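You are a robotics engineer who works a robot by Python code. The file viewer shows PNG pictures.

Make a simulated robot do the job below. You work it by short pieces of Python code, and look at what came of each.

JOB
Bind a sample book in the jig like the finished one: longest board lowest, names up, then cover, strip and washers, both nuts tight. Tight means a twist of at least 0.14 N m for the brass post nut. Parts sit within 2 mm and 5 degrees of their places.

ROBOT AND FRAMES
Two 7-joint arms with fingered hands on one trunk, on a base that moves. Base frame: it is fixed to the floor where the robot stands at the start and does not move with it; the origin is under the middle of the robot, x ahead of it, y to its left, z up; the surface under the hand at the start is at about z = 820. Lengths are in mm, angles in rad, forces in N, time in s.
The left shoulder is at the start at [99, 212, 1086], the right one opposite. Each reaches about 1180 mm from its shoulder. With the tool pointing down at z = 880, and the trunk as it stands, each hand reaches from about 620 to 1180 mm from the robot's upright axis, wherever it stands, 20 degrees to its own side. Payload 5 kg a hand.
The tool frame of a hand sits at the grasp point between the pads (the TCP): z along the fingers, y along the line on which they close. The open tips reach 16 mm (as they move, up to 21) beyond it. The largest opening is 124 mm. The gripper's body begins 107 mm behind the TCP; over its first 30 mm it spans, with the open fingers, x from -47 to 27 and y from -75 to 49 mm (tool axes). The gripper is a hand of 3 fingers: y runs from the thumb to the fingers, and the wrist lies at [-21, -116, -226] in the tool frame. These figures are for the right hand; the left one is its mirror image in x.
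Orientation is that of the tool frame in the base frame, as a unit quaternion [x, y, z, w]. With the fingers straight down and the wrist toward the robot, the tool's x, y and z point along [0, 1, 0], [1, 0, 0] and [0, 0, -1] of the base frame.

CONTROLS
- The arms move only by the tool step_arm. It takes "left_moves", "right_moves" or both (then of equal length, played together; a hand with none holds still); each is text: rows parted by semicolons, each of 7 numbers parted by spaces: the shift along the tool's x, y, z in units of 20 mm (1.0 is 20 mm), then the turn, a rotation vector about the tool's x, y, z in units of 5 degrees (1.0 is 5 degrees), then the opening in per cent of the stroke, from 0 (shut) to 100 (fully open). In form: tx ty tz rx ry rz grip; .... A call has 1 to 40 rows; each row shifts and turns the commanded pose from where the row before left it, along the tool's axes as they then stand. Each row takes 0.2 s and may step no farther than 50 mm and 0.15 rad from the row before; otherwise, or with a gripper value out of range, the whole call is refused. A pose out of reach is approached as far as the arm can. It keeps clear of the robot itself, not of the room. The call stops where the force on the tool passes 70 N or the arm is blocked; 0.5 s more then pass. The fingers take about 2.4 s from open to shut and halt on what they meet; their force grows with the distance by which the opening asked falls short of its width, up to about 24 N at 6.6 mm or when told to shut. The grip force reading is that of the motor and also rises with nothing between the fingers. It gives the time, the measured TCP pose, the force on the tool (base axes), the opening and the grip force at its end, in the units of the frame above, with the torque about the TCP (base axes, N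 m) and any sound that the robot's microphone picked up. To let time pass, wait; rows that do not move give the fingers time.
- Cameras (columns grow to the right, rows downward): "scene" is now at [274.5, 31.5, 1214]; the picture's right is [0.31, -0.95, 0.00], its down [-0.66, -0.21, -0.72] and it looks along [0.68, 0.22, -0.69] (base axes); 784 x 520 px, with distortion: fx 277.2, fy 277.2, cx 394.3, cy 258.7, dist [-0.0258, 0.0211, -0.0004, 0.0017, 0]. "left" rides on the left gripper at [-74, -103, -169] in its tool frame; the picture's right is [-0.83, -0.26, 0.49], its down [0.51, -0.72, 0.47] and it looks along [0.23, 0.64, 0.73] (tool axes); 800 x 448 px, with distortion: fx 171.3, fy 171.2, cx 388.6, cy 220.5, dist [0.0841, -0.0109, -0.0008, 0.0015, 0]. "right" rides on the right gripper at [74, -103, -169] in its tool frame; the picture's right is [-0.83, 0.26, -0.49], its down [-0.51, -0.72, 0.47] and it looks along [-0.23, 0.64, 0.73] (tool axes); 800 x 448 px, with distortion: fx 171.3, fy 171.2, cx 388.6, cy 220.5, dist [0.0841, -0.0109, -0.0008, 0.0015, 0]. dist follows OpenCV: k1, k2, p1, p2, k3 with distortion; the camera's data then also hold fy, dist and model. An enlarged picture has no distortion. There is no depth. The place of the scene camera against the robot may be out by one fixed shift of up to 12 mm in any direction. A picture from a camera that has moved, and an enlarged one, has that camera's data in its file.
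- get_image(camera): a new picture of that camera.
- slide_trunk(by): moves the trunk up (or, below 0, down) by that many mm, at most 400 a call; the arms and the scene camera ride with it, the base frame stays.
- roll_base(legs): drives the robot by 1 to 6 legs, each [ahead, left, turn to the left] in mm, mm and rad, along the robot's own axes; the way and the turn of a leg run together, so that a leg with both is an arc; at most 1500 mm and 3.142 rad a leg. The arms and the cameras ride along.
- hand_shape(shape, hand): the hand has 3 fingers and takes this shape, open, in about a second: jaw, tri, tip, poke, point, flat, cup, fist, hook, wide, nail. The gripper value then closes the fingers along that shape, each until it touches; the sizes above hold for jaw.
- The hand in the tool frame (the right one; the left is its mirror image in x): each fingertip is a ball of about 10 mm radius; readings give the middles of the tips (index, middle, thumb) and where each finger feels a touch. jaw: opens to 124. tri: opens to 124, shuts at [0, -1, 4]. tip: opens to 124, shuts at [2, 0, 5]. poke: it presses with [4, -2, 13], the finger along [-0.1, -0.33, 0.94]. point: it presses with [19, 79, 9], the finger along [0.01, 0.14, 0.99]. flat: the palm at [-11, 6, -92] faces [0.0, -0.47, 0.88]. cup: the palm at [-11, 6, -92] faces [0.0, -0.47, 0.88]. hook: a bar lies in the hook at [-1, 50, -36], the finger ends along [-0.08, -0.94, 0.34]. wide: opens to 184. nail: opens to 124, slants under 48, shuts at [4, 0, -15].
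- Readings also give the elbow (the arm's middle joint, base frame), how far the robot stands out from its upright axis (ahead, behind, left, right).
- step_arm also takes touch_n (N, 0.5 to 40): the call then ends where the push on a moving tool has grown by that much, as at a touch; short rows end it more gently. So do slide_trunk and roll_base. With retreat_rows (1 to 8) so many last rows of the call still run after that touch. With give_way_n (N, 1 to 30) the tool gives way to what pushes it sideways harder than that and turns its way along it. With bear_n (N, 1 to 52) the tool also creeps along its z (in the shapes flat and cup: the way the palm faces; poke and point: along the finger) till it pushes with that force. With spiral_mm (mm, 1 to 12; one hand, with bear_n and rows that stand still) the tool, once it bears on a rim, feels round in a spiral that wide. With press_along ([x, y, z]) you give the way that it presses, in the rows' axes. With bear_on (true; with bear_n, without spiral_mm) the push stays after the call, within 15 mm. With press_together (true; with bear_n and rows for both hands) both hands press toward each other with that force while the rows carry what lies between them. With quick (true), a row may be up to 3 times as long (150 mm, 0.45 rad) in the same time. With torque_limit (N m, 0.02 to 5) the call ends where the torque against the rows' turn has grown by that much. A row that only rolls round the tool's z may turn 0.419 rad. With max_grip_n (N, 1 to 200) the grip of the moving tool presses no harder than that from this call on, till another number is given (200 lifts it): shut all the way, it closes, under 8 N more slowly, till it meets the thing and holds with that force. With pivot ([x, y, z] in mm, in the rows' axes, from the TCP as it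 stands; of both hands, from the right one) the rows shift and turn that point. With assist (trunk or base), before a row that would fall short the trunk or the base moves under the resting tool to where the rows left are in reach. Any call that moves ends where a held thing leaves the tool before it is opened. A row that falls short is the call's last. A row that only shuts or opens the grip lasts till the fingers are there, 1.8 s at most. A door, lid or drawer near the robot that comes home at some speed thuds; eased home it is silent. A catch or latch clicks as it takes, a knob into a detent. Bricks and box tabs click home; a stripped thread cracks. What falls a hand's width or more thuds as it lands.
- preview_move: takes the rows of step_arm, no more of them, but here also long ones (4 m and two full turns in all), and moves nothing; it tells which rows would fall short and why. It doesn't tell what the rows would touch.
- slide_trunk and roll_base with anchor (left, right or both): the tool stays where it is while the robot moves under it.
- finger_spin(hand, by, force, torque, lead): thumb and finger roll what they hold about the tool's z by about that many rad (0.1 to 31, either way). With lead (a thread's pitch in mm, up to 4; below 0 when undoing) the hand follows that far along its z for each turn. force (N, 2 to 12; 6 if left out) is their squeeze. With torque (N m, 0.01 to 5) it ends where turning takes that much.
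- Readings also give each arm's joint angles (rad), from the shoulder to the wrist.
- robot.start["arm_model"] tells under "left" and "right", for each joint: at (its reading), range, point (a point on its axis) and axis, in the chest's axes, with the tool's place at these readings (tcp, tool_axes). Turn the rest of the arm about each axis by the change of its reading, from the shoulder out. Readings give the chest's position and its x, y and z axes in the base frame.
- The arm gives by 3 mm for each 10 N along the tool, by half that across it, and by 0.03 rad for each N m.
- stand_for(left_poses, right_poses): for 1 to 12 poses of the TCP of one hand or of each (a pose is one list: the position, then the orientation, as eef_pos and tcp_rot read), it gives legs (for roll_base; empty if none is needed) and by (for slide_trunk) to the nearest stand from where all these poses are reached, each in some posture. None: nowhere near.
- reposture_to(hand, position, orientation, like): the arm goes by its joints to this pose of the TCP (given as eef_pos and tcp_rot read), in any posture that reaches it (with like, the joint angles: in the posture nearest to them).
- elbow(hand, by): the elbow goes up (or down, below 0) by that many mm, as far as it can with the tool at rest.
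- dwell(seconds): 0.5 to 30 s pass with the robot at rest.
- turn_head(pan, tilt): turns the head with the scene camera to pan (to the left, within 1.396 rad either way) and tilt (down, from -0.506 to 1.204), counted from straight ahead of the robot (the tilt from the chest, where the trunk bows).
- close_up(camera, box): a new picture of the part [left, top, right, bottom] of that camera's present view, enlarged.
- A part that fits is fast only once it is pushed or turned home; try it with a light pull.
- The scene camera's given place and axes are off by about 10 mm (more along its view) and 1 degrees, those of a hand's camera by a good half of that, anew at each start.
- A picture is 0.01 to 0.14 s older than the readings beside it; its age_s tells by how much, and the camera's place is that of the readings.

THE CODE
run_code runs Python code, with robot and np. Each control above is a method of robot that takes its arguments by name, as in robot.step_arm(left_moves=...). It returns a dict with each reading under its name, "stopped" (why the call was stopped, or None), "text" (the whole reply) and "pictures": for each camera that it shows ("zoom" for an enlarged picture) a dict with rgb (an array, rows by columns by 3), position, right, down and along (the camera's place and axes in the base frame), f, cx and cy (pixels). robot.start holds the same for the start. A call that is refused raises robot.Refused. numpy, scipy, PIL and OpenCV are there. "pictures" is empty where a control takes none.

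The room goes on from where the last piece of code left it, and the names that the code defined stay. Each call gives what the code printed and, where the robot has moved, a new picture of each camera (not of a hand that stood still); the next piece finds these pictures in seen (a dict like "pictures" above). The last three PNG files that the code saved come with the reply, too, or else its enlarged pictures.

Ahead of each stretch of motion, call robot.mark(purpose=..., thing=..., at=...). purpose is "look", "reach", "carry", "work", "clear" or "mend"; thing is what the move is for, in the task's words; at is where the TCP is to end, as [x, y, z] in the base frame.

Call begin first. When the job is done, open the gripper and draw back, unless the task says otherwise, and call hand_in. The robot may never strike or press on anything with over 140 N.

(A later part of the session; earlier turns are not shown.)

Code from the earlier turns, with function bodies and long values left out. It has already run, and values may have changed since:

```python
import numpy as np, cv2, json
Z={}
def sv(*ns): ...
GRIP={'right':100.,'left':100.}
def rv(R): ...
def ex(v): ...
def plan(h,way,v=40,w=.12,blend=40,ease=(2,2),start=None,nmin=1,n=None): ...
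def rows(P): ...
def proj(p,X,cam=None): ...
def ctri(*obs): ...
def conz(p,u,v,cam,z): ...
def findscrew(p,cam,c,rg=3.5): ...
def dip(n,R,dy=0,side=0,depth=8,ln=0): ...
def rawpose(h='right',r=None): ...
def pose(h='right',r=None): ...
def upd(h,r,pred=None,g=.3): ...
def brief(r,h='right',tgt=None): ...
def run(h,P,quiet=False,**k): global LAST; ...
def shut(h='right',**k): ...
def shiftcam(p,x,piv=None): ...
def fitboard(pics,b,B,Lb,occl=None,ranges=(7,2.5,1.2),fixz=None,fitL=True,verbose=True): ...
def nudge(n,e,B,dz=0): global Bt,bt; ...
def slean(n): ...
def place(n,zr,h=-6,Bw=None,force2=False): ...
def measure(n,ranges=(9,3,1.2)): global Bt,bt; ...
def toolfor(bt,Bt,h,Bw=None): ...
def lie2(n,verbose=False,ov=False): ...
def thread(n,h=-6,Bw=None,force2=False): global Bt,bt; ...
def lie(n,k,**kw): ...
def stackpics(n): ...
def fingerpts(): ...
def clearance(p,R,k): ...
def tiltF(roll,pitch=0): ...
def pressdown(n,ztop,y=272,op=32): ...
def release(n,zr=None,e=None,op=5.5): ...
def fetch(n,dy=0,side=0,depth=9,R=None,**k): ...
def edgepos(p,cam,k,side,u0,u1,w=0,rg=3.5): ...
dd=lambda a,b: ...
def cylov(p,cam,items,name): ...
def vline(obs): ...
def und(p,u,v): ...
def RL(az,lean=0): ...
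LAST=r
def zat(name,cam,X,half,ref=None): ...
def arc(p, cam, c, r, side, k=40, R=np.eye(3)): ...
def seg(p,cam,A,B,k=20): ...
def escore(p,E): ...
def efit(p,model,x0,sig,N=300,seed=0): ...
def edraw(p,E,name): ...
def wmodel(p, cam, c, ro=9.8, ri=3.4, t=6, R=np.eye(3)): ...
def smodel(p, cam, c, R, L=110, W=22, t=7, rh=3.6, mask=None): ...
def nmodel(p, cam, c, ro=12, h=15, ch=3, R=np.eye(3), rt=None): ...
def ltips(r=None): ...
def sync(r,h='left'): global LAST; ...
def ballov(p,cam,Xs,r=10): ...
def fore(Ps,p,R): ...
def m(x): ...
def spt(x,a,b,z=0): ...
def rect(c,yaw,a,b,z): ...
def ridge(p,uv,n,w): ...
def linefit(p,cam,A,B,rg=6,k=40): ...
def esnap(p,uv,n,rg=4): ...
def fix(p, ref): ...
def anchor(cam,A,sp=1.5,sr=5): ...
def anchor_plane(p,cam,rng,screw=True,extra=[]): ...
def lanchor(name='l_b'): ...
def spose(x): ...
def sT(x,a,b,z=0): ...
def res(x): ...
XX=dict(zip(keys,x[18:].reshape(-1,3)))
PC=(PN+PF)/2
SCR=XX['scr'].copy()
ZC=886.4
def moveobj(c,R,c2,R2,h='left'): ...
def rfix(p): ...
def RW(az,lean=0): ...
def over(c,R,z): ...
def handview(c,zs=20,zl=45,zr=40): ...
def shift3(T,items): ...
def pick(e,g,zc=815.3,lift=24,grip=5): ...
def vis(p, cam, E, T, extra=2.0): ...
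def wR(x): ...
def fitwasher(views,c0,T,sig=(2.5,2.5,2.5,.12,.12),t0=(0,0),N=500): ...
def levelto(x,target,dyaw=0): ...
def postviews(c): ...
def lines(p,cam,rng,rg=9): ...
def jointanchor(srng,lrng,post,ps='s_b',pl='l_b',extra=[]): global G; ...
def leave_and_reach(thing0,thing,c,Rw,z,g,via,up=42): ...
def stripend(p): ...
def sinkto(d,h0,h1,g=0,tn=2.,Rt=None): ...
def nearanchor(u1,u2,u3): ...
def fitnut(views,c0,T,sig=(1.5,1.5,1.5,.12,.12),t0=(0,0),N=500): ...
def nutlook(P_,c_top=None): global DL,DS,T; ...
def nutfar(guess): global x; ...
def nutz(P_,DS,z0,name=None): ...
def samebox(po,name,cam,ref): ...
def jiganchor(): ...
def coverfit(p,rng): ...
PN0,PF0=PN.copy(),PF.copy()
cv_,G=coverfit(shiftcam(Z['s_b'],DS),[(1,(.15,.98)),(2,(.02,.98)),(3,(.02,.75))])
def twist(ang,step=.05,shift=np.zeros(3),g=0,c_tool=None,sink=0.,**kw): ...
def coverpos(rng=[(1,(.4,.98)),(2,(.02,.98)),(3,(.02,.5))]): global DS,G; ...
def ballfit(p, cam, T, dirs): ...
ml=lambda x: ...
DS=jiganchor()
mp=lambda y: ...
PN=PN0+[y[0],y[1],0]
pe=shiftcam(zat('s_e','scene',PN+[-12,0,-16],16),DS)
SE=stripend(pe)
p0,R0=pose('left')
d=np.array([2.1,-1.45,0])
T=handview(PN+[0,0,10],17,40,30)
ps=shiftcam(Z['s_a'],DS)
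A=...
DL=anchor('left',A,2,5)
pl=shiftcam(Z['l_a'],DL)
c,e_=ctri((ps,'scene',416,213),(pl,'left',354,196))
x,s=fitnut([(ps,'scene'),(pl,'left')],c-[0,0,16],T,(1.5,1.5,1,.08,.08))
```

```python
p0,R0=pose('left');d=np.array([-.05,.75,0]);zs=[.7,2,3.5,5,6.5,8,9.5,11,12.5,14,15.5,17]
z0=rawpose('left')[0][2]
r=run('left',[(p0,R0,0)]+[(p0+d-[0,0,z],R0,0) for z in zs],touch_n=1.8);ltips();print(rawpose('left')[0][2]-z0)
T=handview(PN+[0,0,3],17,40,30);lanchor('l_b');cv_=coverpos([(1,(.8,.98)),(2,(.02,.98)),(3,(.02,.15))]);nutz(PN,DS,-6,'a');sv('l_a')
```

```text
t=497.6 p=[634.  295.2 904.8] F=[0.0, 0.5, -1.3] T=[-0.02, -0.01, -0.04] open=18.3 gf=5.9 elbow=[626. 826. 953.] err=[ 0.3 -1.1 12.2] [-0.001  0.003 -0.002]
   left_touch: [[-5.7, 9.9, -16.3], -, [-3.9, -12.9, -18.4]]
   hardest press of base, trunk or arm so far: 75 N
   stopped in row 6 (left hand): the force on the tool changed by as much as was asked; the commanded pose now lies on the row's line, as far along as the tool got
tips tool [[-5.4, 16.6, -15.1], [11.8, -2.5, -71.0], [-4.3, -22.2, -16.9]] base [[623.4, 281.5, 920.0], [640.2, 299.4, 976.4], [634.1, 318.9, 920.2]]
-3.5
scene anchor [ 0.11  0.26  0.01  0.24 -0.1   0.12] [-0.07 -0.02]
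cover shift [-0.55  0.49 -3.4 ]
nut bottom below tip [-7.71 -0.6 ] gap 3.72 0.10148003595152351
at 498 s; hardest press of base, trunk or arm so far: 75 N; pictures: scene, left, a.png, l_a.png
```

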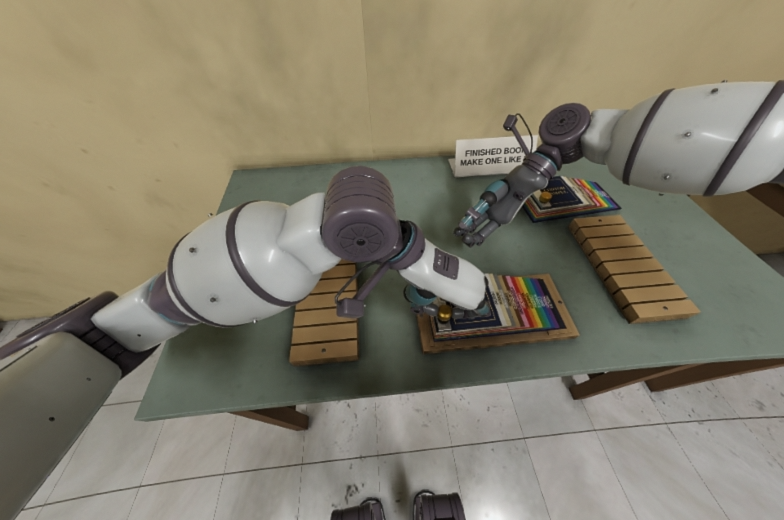

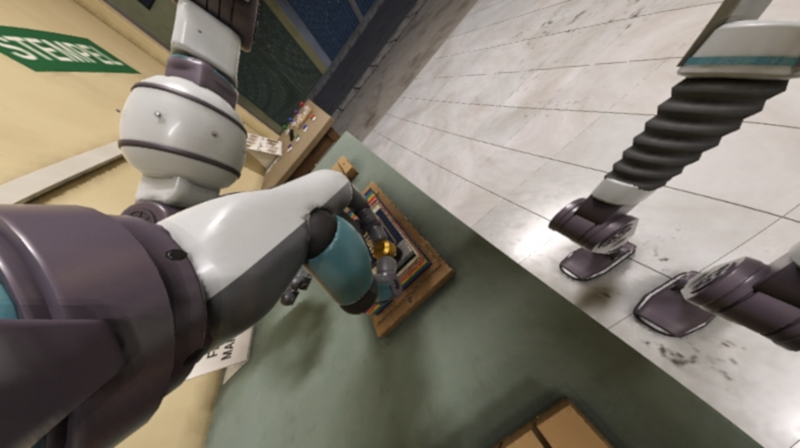

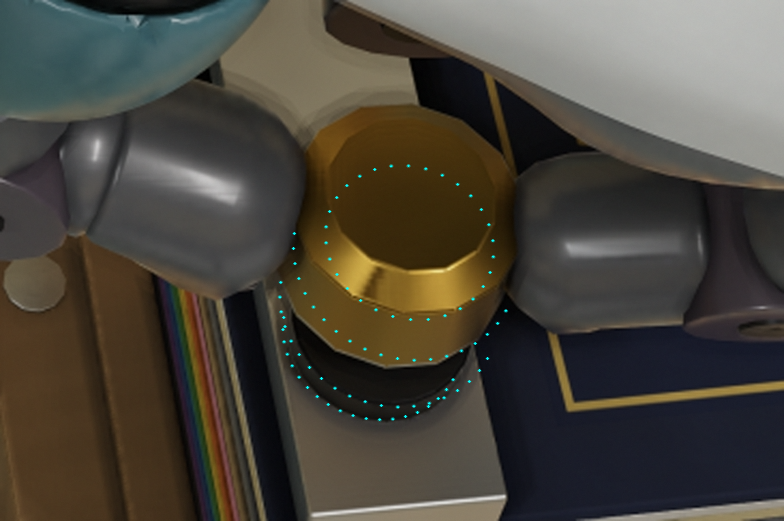

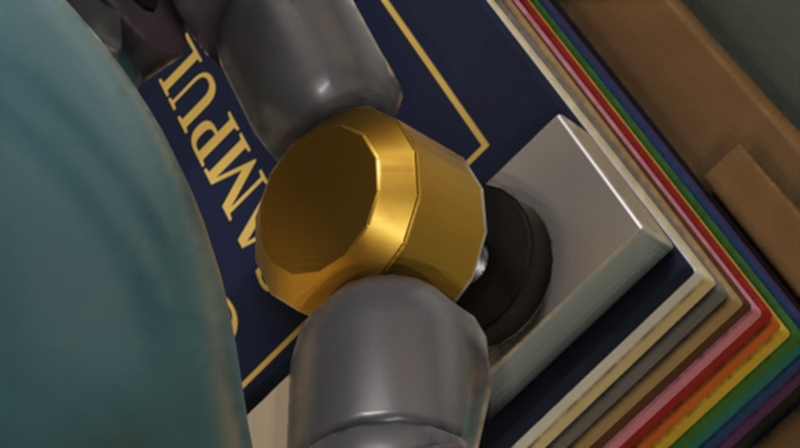

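```python
def nutnear(u,ctop):
    global x,ps,pl
    ps=shiftcam(Z['s_a'],DS)
    A=[(Z['l_a'],np.array(u[0],float),SE[0],1),(Z['l_a'],np.array(u[1],float),SE[1],1),(Z['l_b'],findscrew(Z['l_b'],'left',SCR,3)[0],SCR,1),(Z['l_a'],np.array(u[2],float),XX['rB'],.5),(Z['l_a'],np.array(u[3],float),G[3],1)]
    DL=anchor('left',A,2,5);pl=shiftcam(Z['l_a'],DL)
    c,e_=ctri((ps,'scene',*ctop[0]),(pl,'left',*ctop[1]));print(c,e_,c-PN)
    x,s=fitnut([(ps,'scene'),(pl,'left')],c-[0,0,16],T,(1.5,1.5,1,.08,.08));print(x.round(3),s,np.degrees(x[3:]),'bottom-post',(x[:3]-PN).round(2))
nutnear([(560,114),(641,228),(739,145),(488,144)],[(413,194),(321,198)])
```

```text
left anchor [-0.46 -0.23 -1.53 -2.88 -1.89  1.03] [-0.17 -0.23  0.29 -0.01 -0.09 -0.1   0.15  0.01 -0.1   0.33]
[629.257 303.465 926.214] 0.2 [ 1.724 -0.461 15.385]
[628.001 304.214 911.173   0.02    0.07 ] 0.48720906686248744 [1.137 3.992] bottom-post [0.47 0.29 0.34]
at 498 s; hardest press of base, trunk or arm so far: 75 N; pictures: a.png, b.png
```

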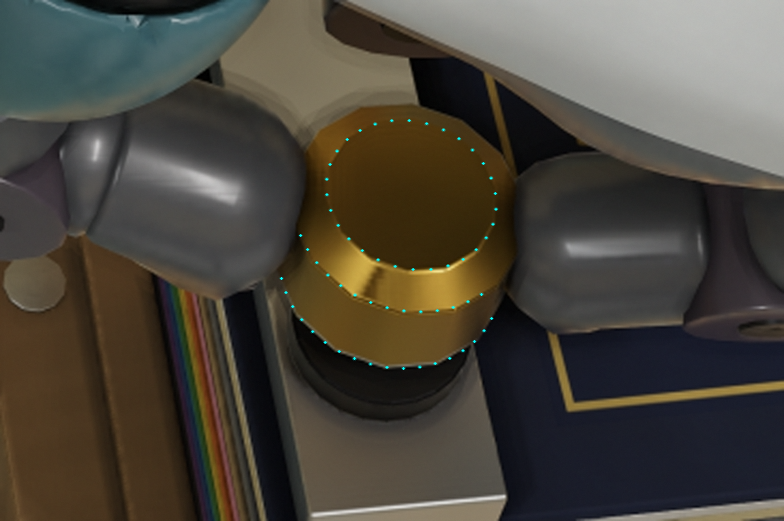

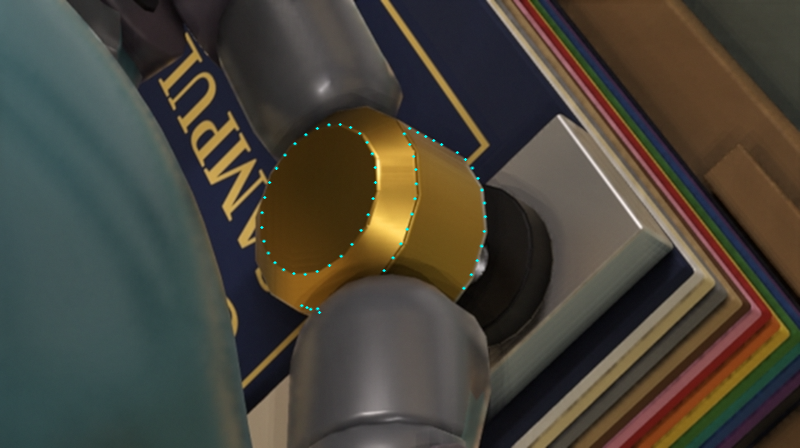

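```python
robot.mark(purpose='mend',thing='second nut',at=[633,295,897])
p0,R0=pose('left');d=np.array([-.9,-.15,0]);zs=[-.2,.3,1.2,2.5,4,5.5,7,8.5,10,11.5]
z0=rawpose('left')[0][2]
r=run('left',[(p0,R0,0)]+[(p0+d-[0,0,z],R0,0) for z in zs],touch_n=2.0);ltips();print(rawpose('left')[0][2]-z0)
T=handview(PN+[0,0,3],17,40,30);lanchor('l_b');cv_=coverpos([(1,(.8,.98)),(2,(.02,.98)),(3,(.02,.15))]);nutz(PN,DS,-6,'a');sv('l_a')
```

```text
t=499.9 p=[632.6 295.4 897. ] F=[-0.2, 0.5, -1.8] T=[0.01, -0.02, 0.0] open=17.9 gf=6.1 elbow=[625. 824. 955.] err=[-0.5  0.3  3.7] [-0.002 -0.004  0.   ]
   left_touch: [[-5.1, 10.4, -15.5], -, [-3.7, -12.5, -17.6]]
   hardest press of base, trunk or arm so far: 75 N
   stopped in row 9 (left hand): the force on the tool changed by as much as was asked; the commanded pose now lies on the row's line, as far along as the tool got
tips tool [[-5.4, 16.6, -15.1], [11.8, -2.5, -71.0], [-2.5, -22.6, -17.1]] base [[621.9, 281.7, 912.2], [638.5, 299.8, 968.6], [634.4, 319.0, 912.7]]
-7.7999999999999545
scene anchor [ 0.02  0.13 -0.01  0.12 -0.02  0.06] [-0.03  0.  ]
cover shift [-0.59  0.3  -2.81]
nut bottom below tip [-6.82 -0.14] gap 4.6 0.17537827175043103
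at 500 s; hardest press of base, trunk or arm so far: 75 N; pictures: scene, left, a.png, l_a.png
```

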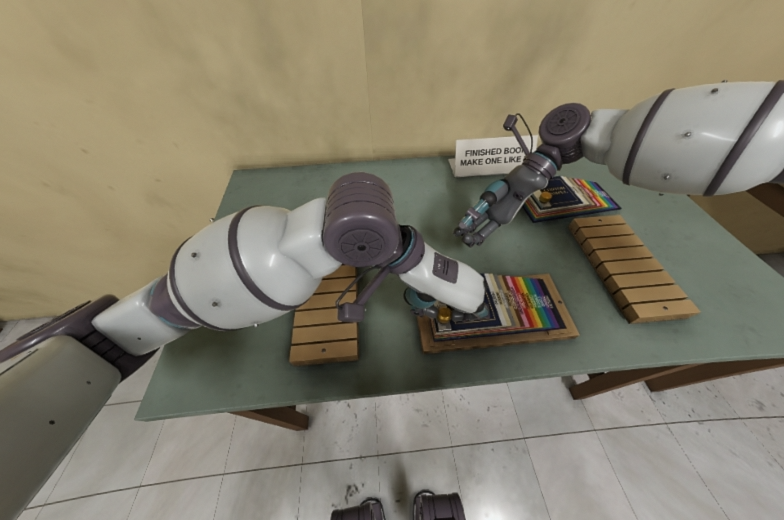

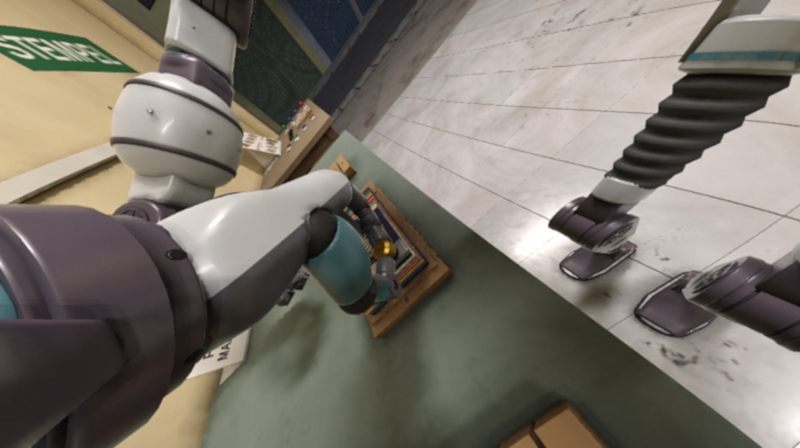

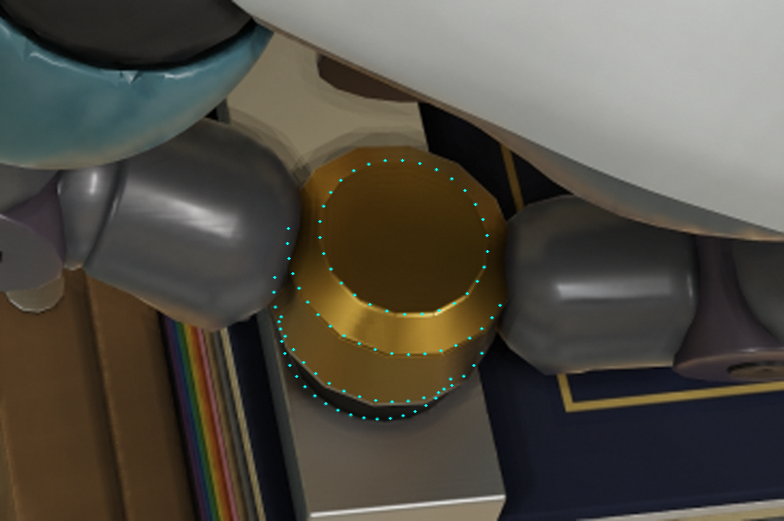

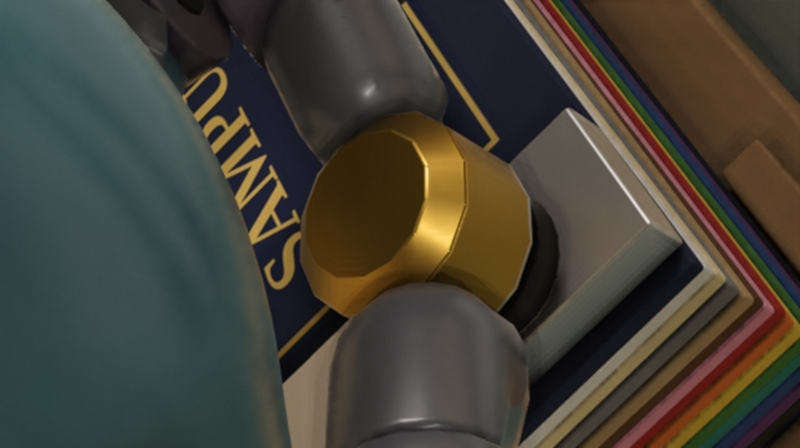

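```python
Z['s_n_start']=shiftcam(Z['s_a'],DS)
p0,R0=pose('left');robot.mark(purpose='work',thing='second nut',at=(p0-[0,0,6]).round().tolist())
r=robot.finger_spin(hand='left',by=14,force=7,torque=0.2,lead=1.7);sync(r);brief(r,'left');ltips();GRIP['left']=r['left_opening']/1.24
T=handview(PN+[0,0,3],17,40,30);lanchor('l_b');cv_=coverpos([(1,(.85,.98)),(2,(.02,.98)),(3,(.02,.12))]);nutz(PN+[cv_[0]+.59,cv_[1]-.3,0],DS,-9,'a');sv('l_a','s_b')
```

```text
t=551.4 p=[632.3 295.7 894.8] F=[-0.1, 0.0, 0.0] T=[0.02, 0.03, -0.02] open=26.5 gf=0.0 elbow=[622. 827. 949.]
   hardest press of base, trunk or arm so far: 75 N
   fingers rolled: 13.963
   strokes: 26
tips tool [[-4.2, 22.0, -15.7], [12.3, -3.0, -63.5], [-2.4, -24.8, -17.8]] base [[621.3, 276.6, 911.0], [639.6, 299.9, 959.0], [634.8, 321.5, 911.1]]
scene anchor [ 0.1   0.19  0.01  0.17 -0.09  0.09] [-0.05 -0.02]
cover shift [ -0.32   0.15 -10.62]
nut bottom below tip [-10.43   0.07] gap 0.99 0.18117313448984357
at 551 s; hardest press of base, trunk or arm so far: 75 N; pictures: scene, left, a.png, l_a.png, s_b.png
```

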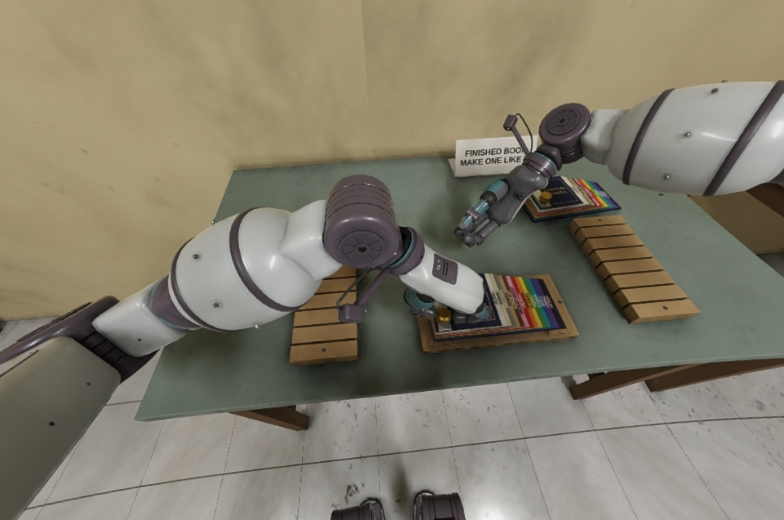

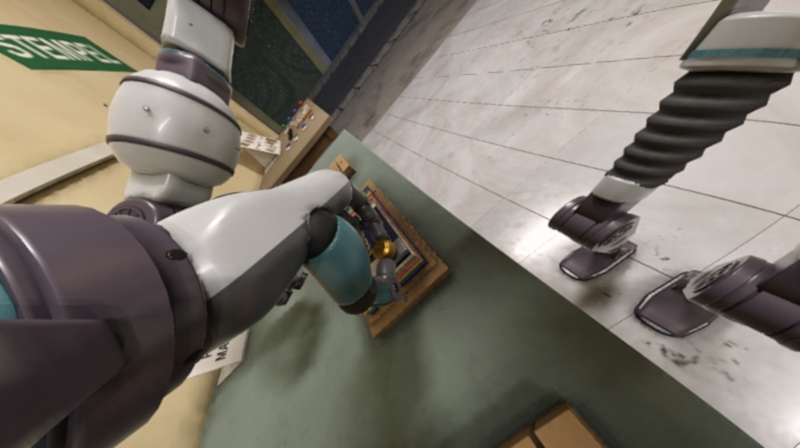

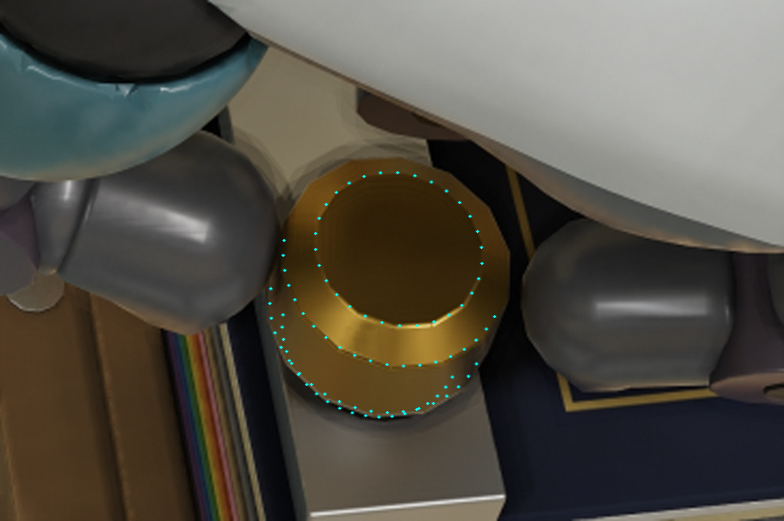

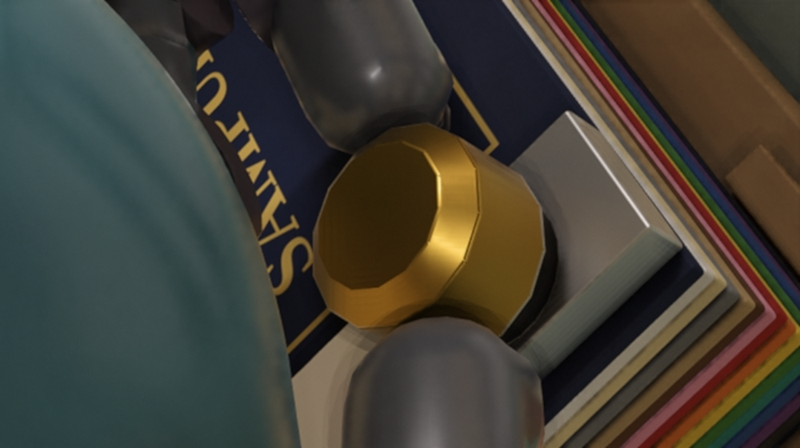

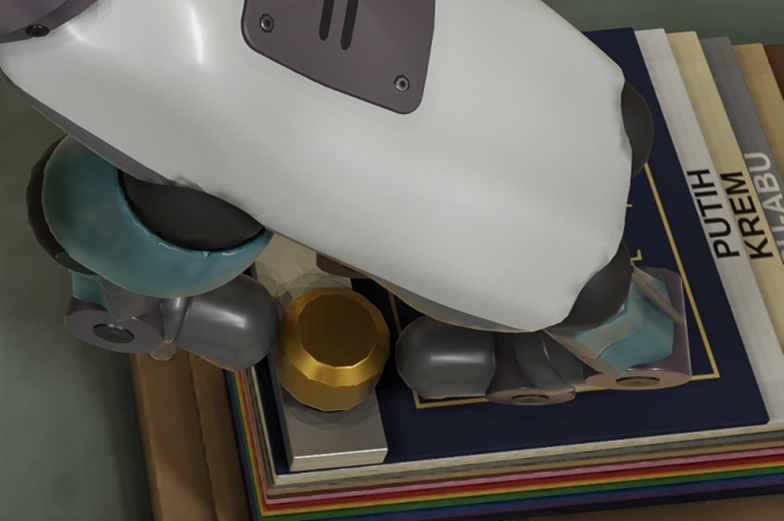

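```python
p0,R0=pose('left');g=GRIP['left'];ct=np.array([-4.2,-2.,-16.]);c=p0+R0@ct
Rt=RW(-86,0);pt=c+[.8,-.2,-2.0]-Rt@ct
P=plan('left',[(pt,Rt,g)],v=8,w=.1,ease=(1,1));t=robot.preview_move(left_moves=rows(P))['text'];print(t.split('\n')[0]);assert t.startswith('every row')
r=run('left',P,max_grip_n=200);ltips()
T=handview(PN+[0,0,3],17,40,30);DS=jiganchor()
ps=shiftcam(Z['s_a'],DS);bs=ballfit(ps,'scene',T,None);print([b[2] for b in bs]);edraw(ps,[b[:2] for b in bs]+nmodel(ps,'scene',PN-[0,0,10.3],11.9,16,3.5,rt=8.9),'a');sv('l_a')
```

```text
every row is in reach
t=552.9 p=[633.2 297.  891.8] F=[0.1, 0.0, -0.3] T=[-0.01, 0.04, 0.02] open=27.7 gf=0.2 elbow=[604. 825. 935.] err=[ 0.6 -0.3 -0.5] [0.    0.001 0.   ]
   hardest press of base, trunk or arm so far: 75 N
tips tool [[-3.6, 23.2, -14.8], [11.6, -5.3, -56.7], [-2.6, -24.0, -17.2]] base [[630.8, 274.4, 907.8], [643.8, 305.4, 948.6], [628.5, 321.6, 908.4]]
scene anchor [ 0.28  0.98 -0.02  0.9  -0.25  0.43] [-0.24 -0.03]
[array([-2.5, -4. ]), array([ -3., -12.])]
at 553 s; hardest press of base, trunk or arm so far: 75 N; pictures: scene, left, a.png, l_a.png
```

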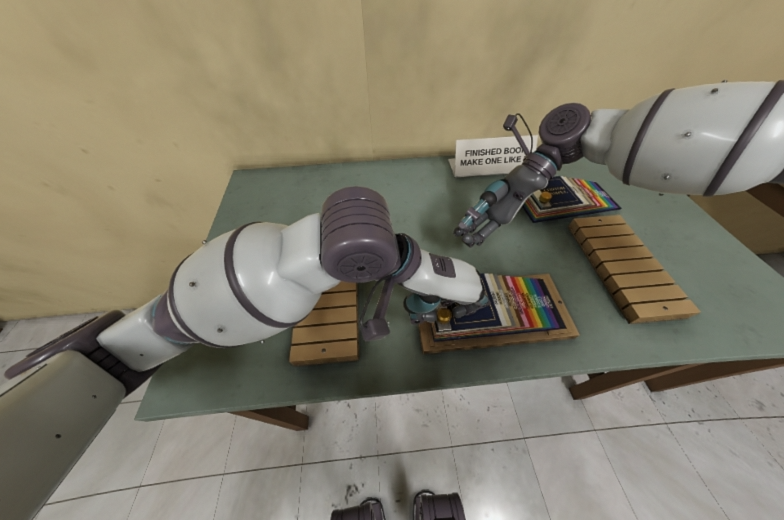

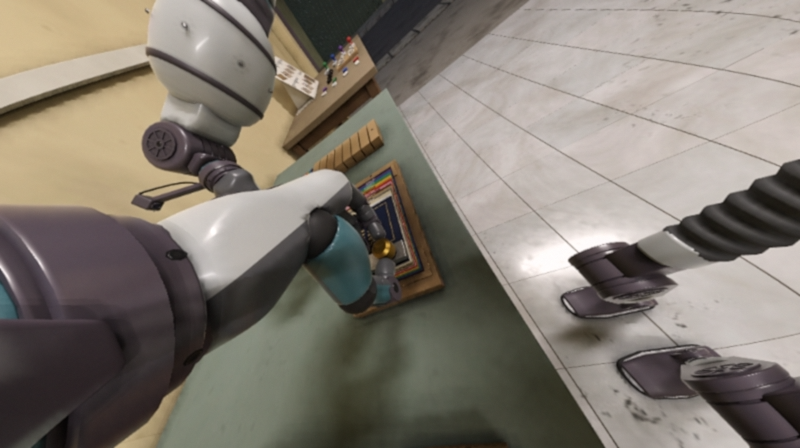

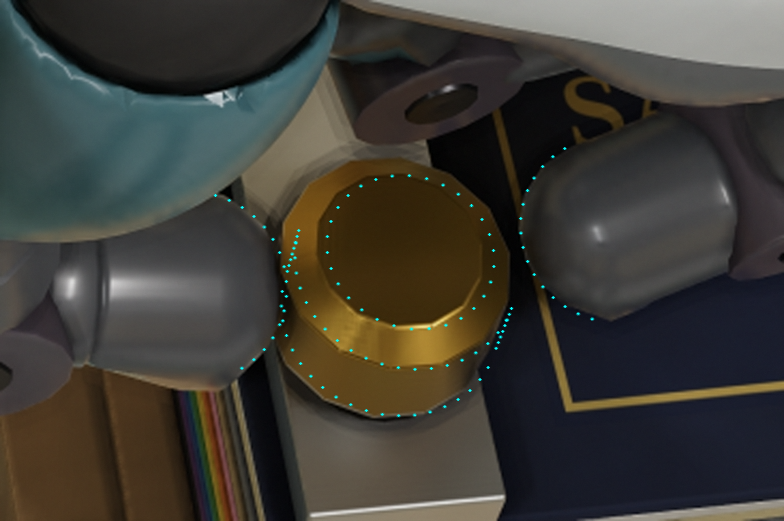

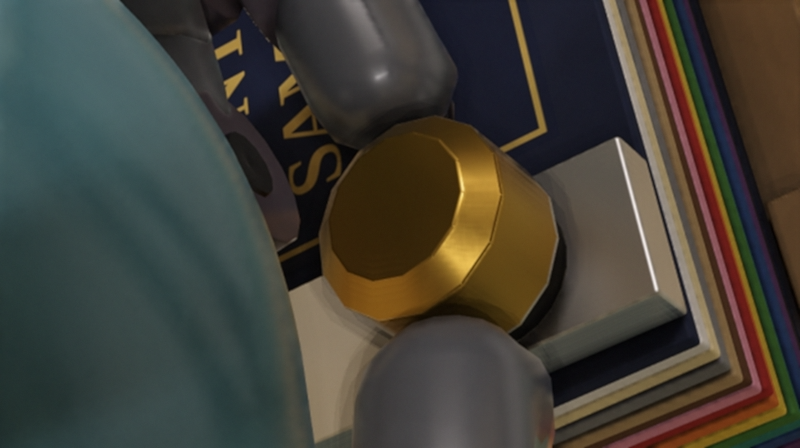

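```python
p0,R0=pose('left');g=GRIP['left']
r=run('left',[(p0,R0,g),(p0+[-2.0,-.2,0],R0,g)])
Z['s_n_mid']=Z['s_a']
r=robot.finger_spin(hand='left',by=7,force=8,torque=0.2,lead=1.25);sync(r);brief(r,'left');ltips();GRIP['left']=r['left_opening']/1.24
T=handview(PN+[0,0,3],17,40,30);DS=np.array([.04,.2,-.01,.19,-.03,.09]);nutz(PN,DS,-10.5,'a');sv('l_a');ps=shiftcam(Z['s_a'],DS);bs=ballfit(ps,'scene',T,None);print([b[2] for b in bs])
zat('s_b','scene',PC+[-12,-20,-10],52);sv('s_b')
```

```text
t=553.5 p=[632.6 298.1 891. ] F=[-0.3, 0.7, 0.1] T=[0.02, -0.04, -0.02] open=27.7 gf=0.0 elbow=[608. 821. 929.] err=[ 1.8  1.1 -1.1] [ 0.    -0.001 -0.002]
   hardest press of base, trunk or arm so far: 75 N
t=587.9 p=[633.8 282.3 890.4] F=[-3.6, 2.4, -0.7] T=[-0.01, -0.05, 0.14] open=27.0 gf=0.1 elbow=[666. 744. 956.]
   left_mean force: [-1.51, -0.94, 0.4]
   left_touch: [-, -, [10.9, -54.4, -21.8]]
   hardest press of base, trunk or arm so far: 75 N
   fingers rolled: 6.999
   strokes: 12
tips tool [[-5.1, 23.5, -13.8], [13.2, -5.3, -57.4], [-2.6, -24.2, -16.8]] base [[611.3, 274.3, 904.5], [645.3, 276.5, 948.1], [652.6, 298.4, 906.6]]
nut bottom below tip [-12.17  -0.12] gap -0.74 0.16159225517826864
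[array([  6., -11.]), array([4. , 0.5])]
at 588 s; hardest press of base, trunk or arm so far: 75 N; pictures: scene, left, a.png, l_a.png, s_b.png
```

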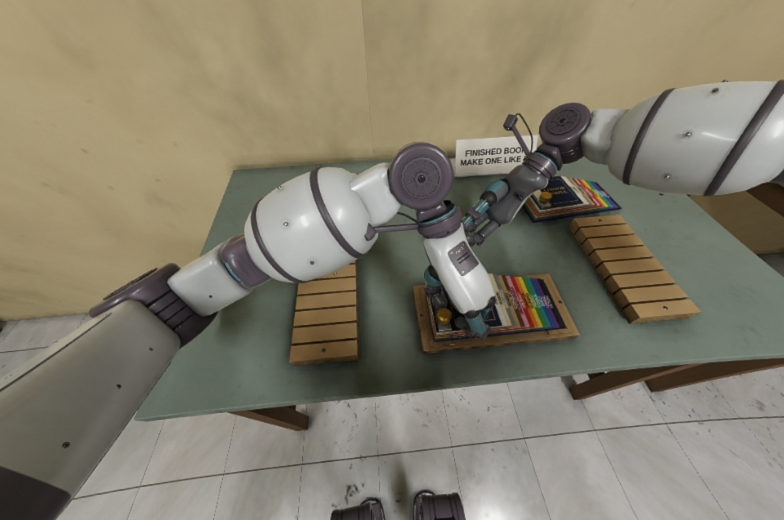

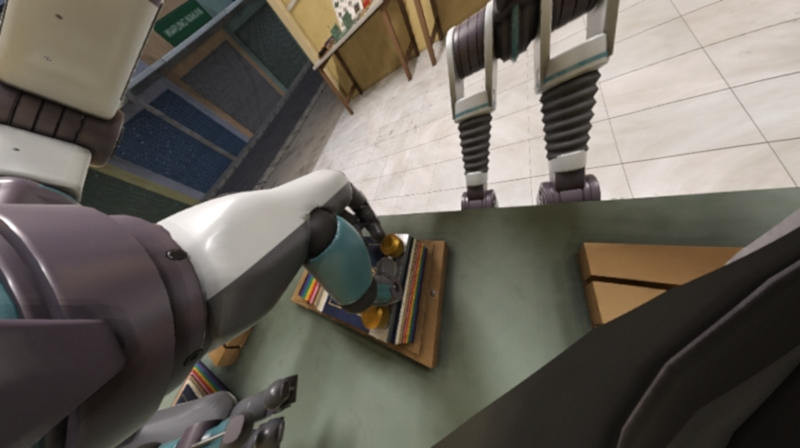

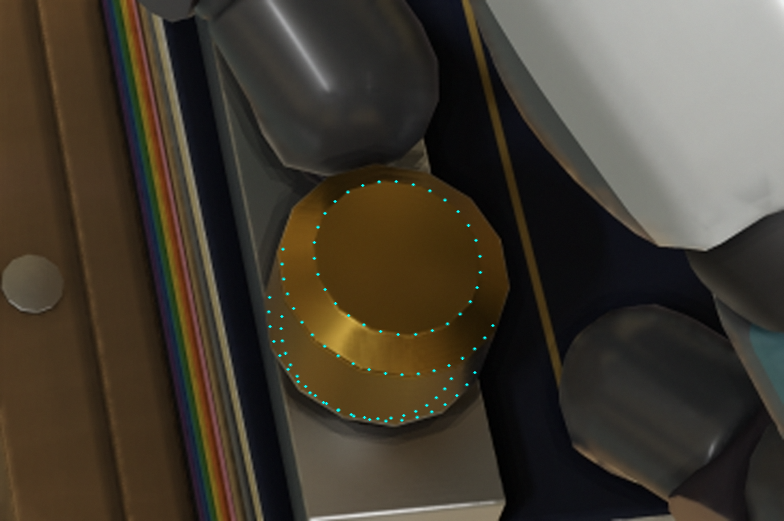

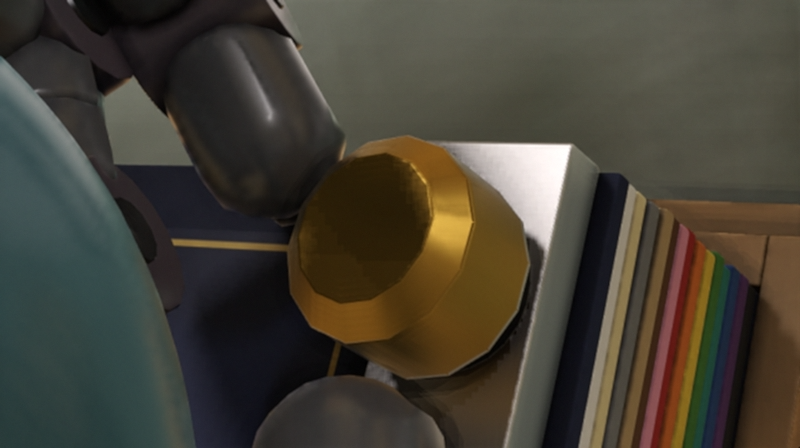

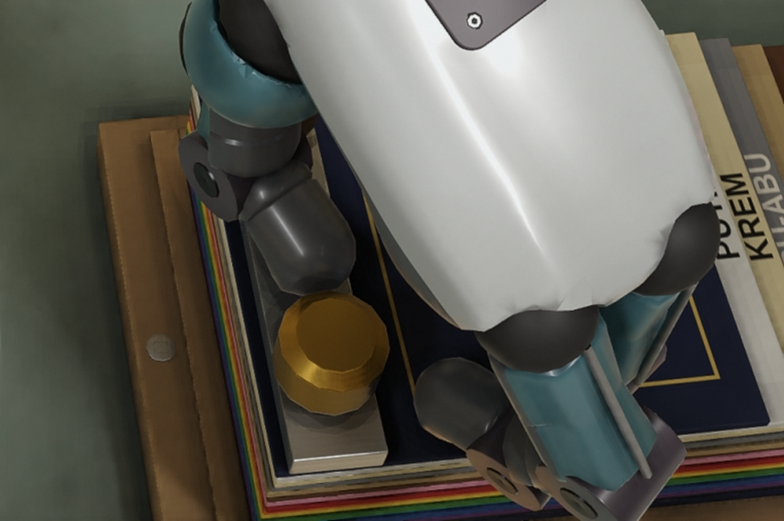

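```python
p0,R0=pose('left');g=GRIP['left'];print(np.degrees(np.arctan2(R0[1,1],R0[0,1])),R0.round(3))
Tm=np.array(LAST['left_fingertips'])[[0,2]].mean(0);mid_true=conz(ps,*np.mean([b[0].mean(0)*0+proj(ps,t,'scene')[0]+b[2] for b,t in zip(bs,T)],0),'scene',T[:,2].mean());print(mid_true,T.mean(0))
off=mid_true-(p0+R0@Tm);off[2]=0;print('true minus reading',off)
NC=conz(ps,397,258,'scene',ZC+13+16);print('nut axis',NC-PN0);NC[2]=907.3
ct=np.array([-4.4,-1.8,-15.6]);Rt=RW(-92,0);dR=rv(Rt@R0.T);c0=p0+R0@ct+off;o0=R0.T@(c0-NC)
P=[(p0,R0,g)];N=12
for i in range(1,N+1):
    s_=(1-np.cos(np.pi*i/N))/2*.6+.4*i/N;R=ex(s_*dR)@R0;k=max(0,1-s_*1.15);c=NC+R@(o0*k)+np.array([-2.,0,0])*min(1,i/1.5)*k
    P.append((c-off-R@ct,R,g if i<4 else 26))
for a,b,c_ in P[::2]:
    t_=np.array([[-5.1,23.5,-13.8],[-2.6,-24.2,-16.8],[10.9,-54.4,-21.8]])@b.T+a+off;print(a.round(1),np.linalg.norm(t_[:2,:2]-NC[:2],axis=1).round(1),np.linalg.norm(t_[2,:2]-PF0[:2]).round(1))
t=robot.preview_move(left_moves=rows(P))['text'];print(t.split('\n')[0])
```

```text
-146.8930402511925 [[ 0.546 -0.837  0.003]
 [-0.837 -0.546 -0.04 ]
 [ 0.036  0.019 -0.999]]
[632.026 289.983 905.544] [631.941 290.93  905.544]
true minus reading [0.085 3.652 0.   ]
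nut axis [-0.632  0.383  4.571]
[633.8 282.3 890.4] [30.4 25.7] 13.3
[632.9 284.6 890.6] [30.3 23.2] 20.0
[633.9 288.3 890.8] [28.6 22.6] 31.0
[633.8 292.3 891.1] [27.  22.3] 45.7
[632.5 295.6 891.5] [25.9 22.3] 60.1
[631.  297.3 891.8] [25.4 22.5] 70.8
[631.2 297.8 891.8] [25.4 22.5] 75.9
every row is in reach
at 588 s; hardest press of base, trunk or arm so far: 75 N; pictures: scene
```

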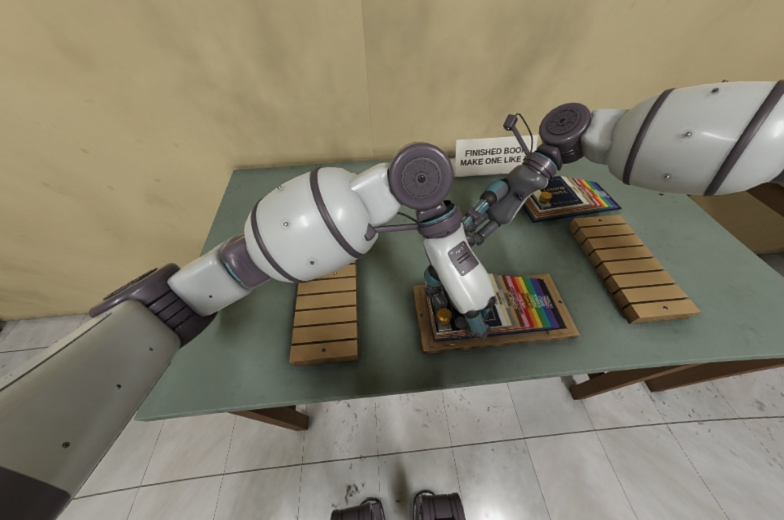

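```python
P=[(a,b,g if i<2 else 26) for i,(a,b,c_) in enumerate(P)]
robot.mark(purpose='mend',thing='second nut',at=P[-1][0].round().tolist())
r=run('left',P);ltips()
T=handview(PN+[0,0,3],17,40,30);ps=shiftcam(Z['s_a'],DS);bs=ballfit(ps,'scene',T,None)
mid_true=conz(ps,*np.mean([proj(ps,t,'scene')[0]+b[2] for b,t in zip(bs,T)],0),'scene',T[:,2].mean());print('mid - nut',mid_true-NC)
edraw(ps,[b[:2] for b in bs]+nmodel(ps,'scene',np.r_[NC[:2],ZC+13],11.9,16,3.5,rt=8.9),'a');sv('l_a');zat('s_b','scene',PC+[-12,-20,-10],52);sv('s_b')
```

```text
t=590.6 p=[633.9 298.6 893. ] F=[0.1, -0.8, -0.8] T=[-0.02, 0.02, -0.02] open=32.5 gf=0.1 elbow=[600. 814. 919.] err=[2.7 0.8 1.2] [ 0.006  0.001 -0.003]
   hardest press of base, trunk or arm so far: 75 N
tips tool [[-3.7, 26.3, -13.9], [13.2, -5.3, -57.4], [-2.7, -27.9, -16.0]] base [[627.4, 272.4, 907.0], [645.5, 304.9, 949.3], [630.4, 326.6, 907.1]]
mid - nut [ 2.926 -1.775 -0.241]
at 591 s; hardest press of base, trunk or arm so far: 75 N; pictures: scene, left, a.png, l_a.png, s_b.png
```

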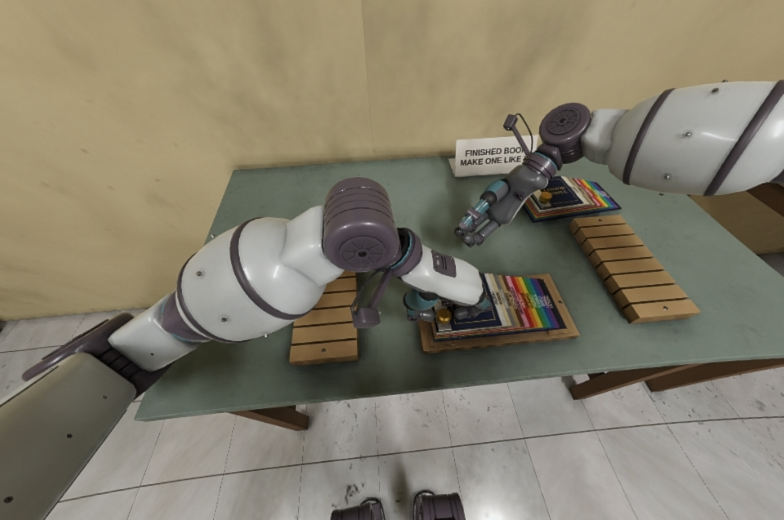

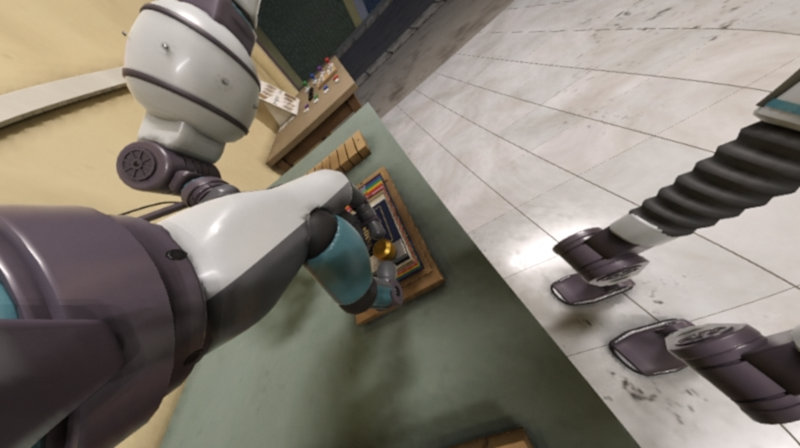

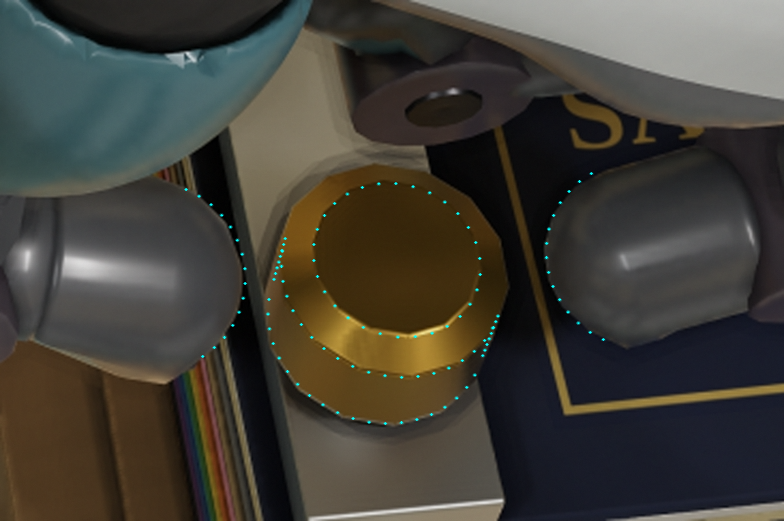

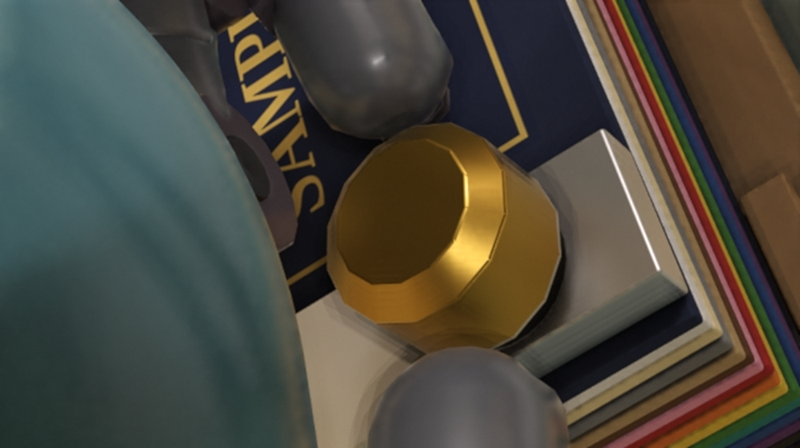

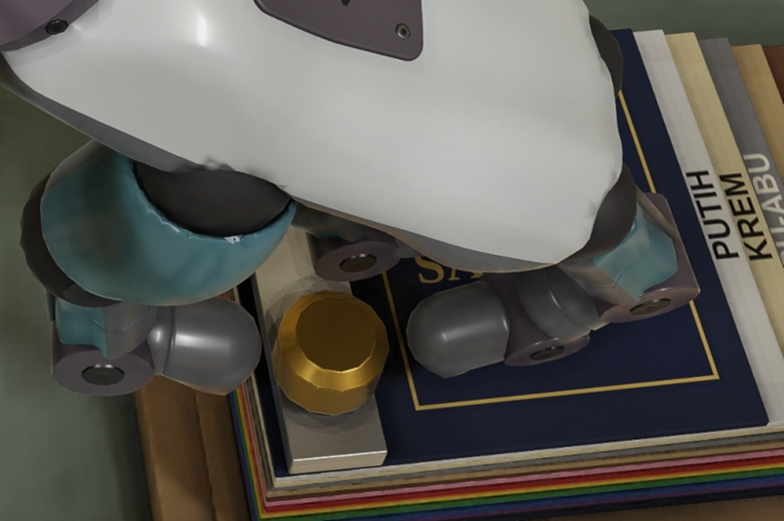

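```python
r=robot.elbow(hand='left',by=45);sync(r);brief(r,'left');ltips()
T=handview(PN+[0,0,3],17,40,30);ps=shiftcam(Z['s_a'],DS);bs=ballfit(ps,'scene',T,None)
mid_true=conz(ps,*np.mean([proj(ps,t,'scene')[0]+b[2] for b,t in zip(bs,T)],0),'scene',T[:,2].mean());print('mid - nut',mid_true-NC)
edraw(ps,[b[:2] for b in bs]+nmodel(ps,'scene',np.r_[NC[:2],ZC+13],11.9,16,3.5,rt=8.9),'a')
```

```text
t=591.4 p=[633.6 298.2 893. ] F=[0.7, -0.5, -0.5] T=[0.0, -0.03, 0.03] open=32.5 gf=0.0 elbow=[620. 832. 950.]
   hardest press of base, trunk or arm so far: 75 N
tips tool [[-3.7, 26.3, -13.9], [13.2, -5.3, -57.4], [-2.7, -27.9, -16.0]] base [[628.9, 272.5, 907.7], [647.0, 304.8, 950.2], [632.0, 326.7, 908.1]]
mid - nut [ 2.82  -1.841  0.615]
at 591 s; hardest press of base, trunk or arm so far: 75 N; pictures: scene, a.png
```

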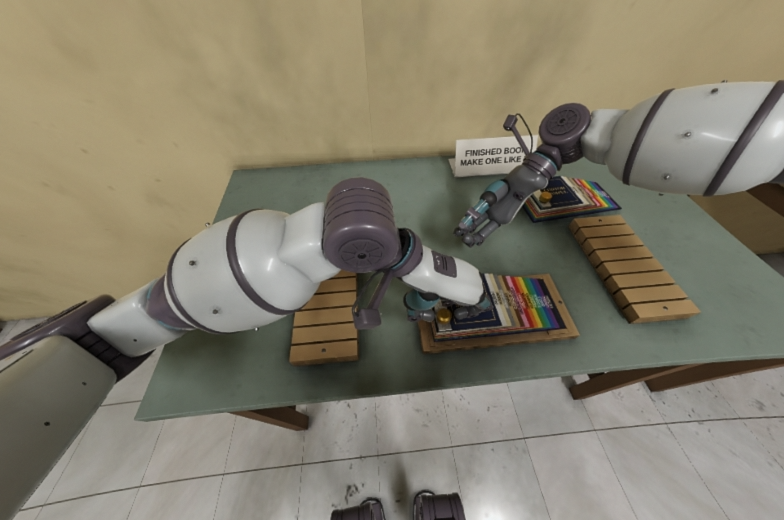

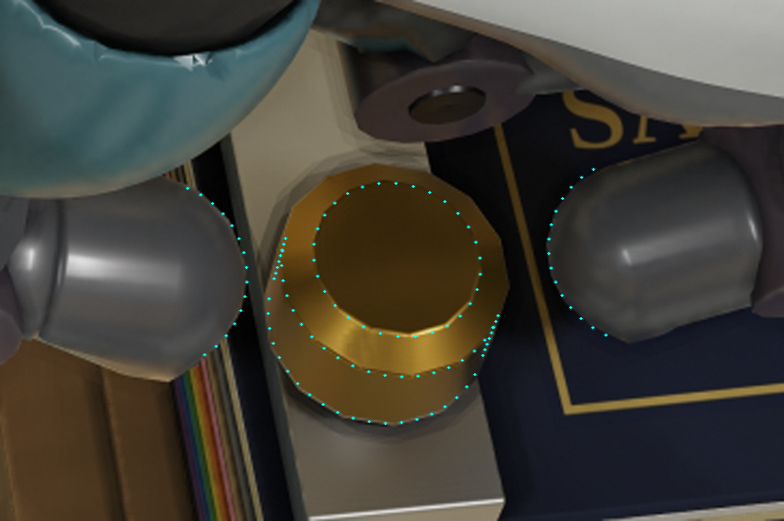

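```python
p0,R0=pose('left');g=GRIP['left'];p1=p0+[-1.7,.7,-.3]
robot.mark(purpose='work',thing='second nut',at=p1.round().tolist())
r=run('left',[(p0,R0,g),(p1,R0,g),(p1,R0,0)],max_grip_n=16);ltips()
Z['s_n0']=zat('s_a','scene',PN+[0,0,3],17)
tc=r.get('left_touch');print(tc)
ok=tc and all(not isinstance(t,str) and t is not None for t in(tc[0],tc[2])) and abs(tc[0][0]-tc[2][0])<5
if ok:
    r=twist(.72,shift=np.array([.4,-.2,0]),torque_limit=.23)
T=handview(PN+[0,0,3],17,40,30);zat('s_b','scene',PC+[-12,-20,-10],52);sv('s_n0','s_a','s_b')
```

```text
t=593.0 p=[631.7 296.9 890.6] F=[0.2, -3.0, 0.5] T=[-0.01, 0.0, 0.05] open=16.7 gf=15.8 elbow=[619. 830. 953.] err=[-0.2 -2.  -2.1] [0. 0. 0.]
   left_touch: [[-5.9, 10.4, -14.6], -, [-3.4, -13.1, -17.5]]
   hardest press of base, trunk or arm so far: 75 N
tips tool [[-6.4, 16.9, -14.9], [12.2, -4.7, -62.6], [-2.7, -20.7, -16.5]] base [[624.8, 282.1, 907.5], [644.2, 304.5, 954.5], [629.9, 319.6, 907.9]]
[[-5.9, 10.4, -14.6], None, [-3.4, -13.1, -17.5]]
t=597.7 p=[629.6 296.6 892.4] F=[0.1, 0.5, -0.4] T=[0.0, -0.05, 0.3] open=16.1 gf=15.8 elbow=[650. 810. 969.] err=[0.2 0.8 0.3] [-0.001 -0.001  0.271]
   left_touch: [[-5.3, 10.3, -14.0], -, [-2.5, -12.9, -17.2]]
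   hardest press of base, trunk or arm so far: 75 N
   stopped in row 11 (left hand): the torque grew by the amount asked; the commanded pose is now the measured one
turned 0.449
tips tool [[-5.1, 17.6, -14.5], [12.4, -3.3, -70.8], [-5.1, -21.1, -16.9]] base [[617.1, 283.9, 907.5], [643.1, 295.8, 963.1], [635.2, 318.1, 908.6]]
at 598 s; hardest press of base, trunk or arm so far: 75 N; pictures: scene, left, s_n0.png, s_a.png, s_b.png
```

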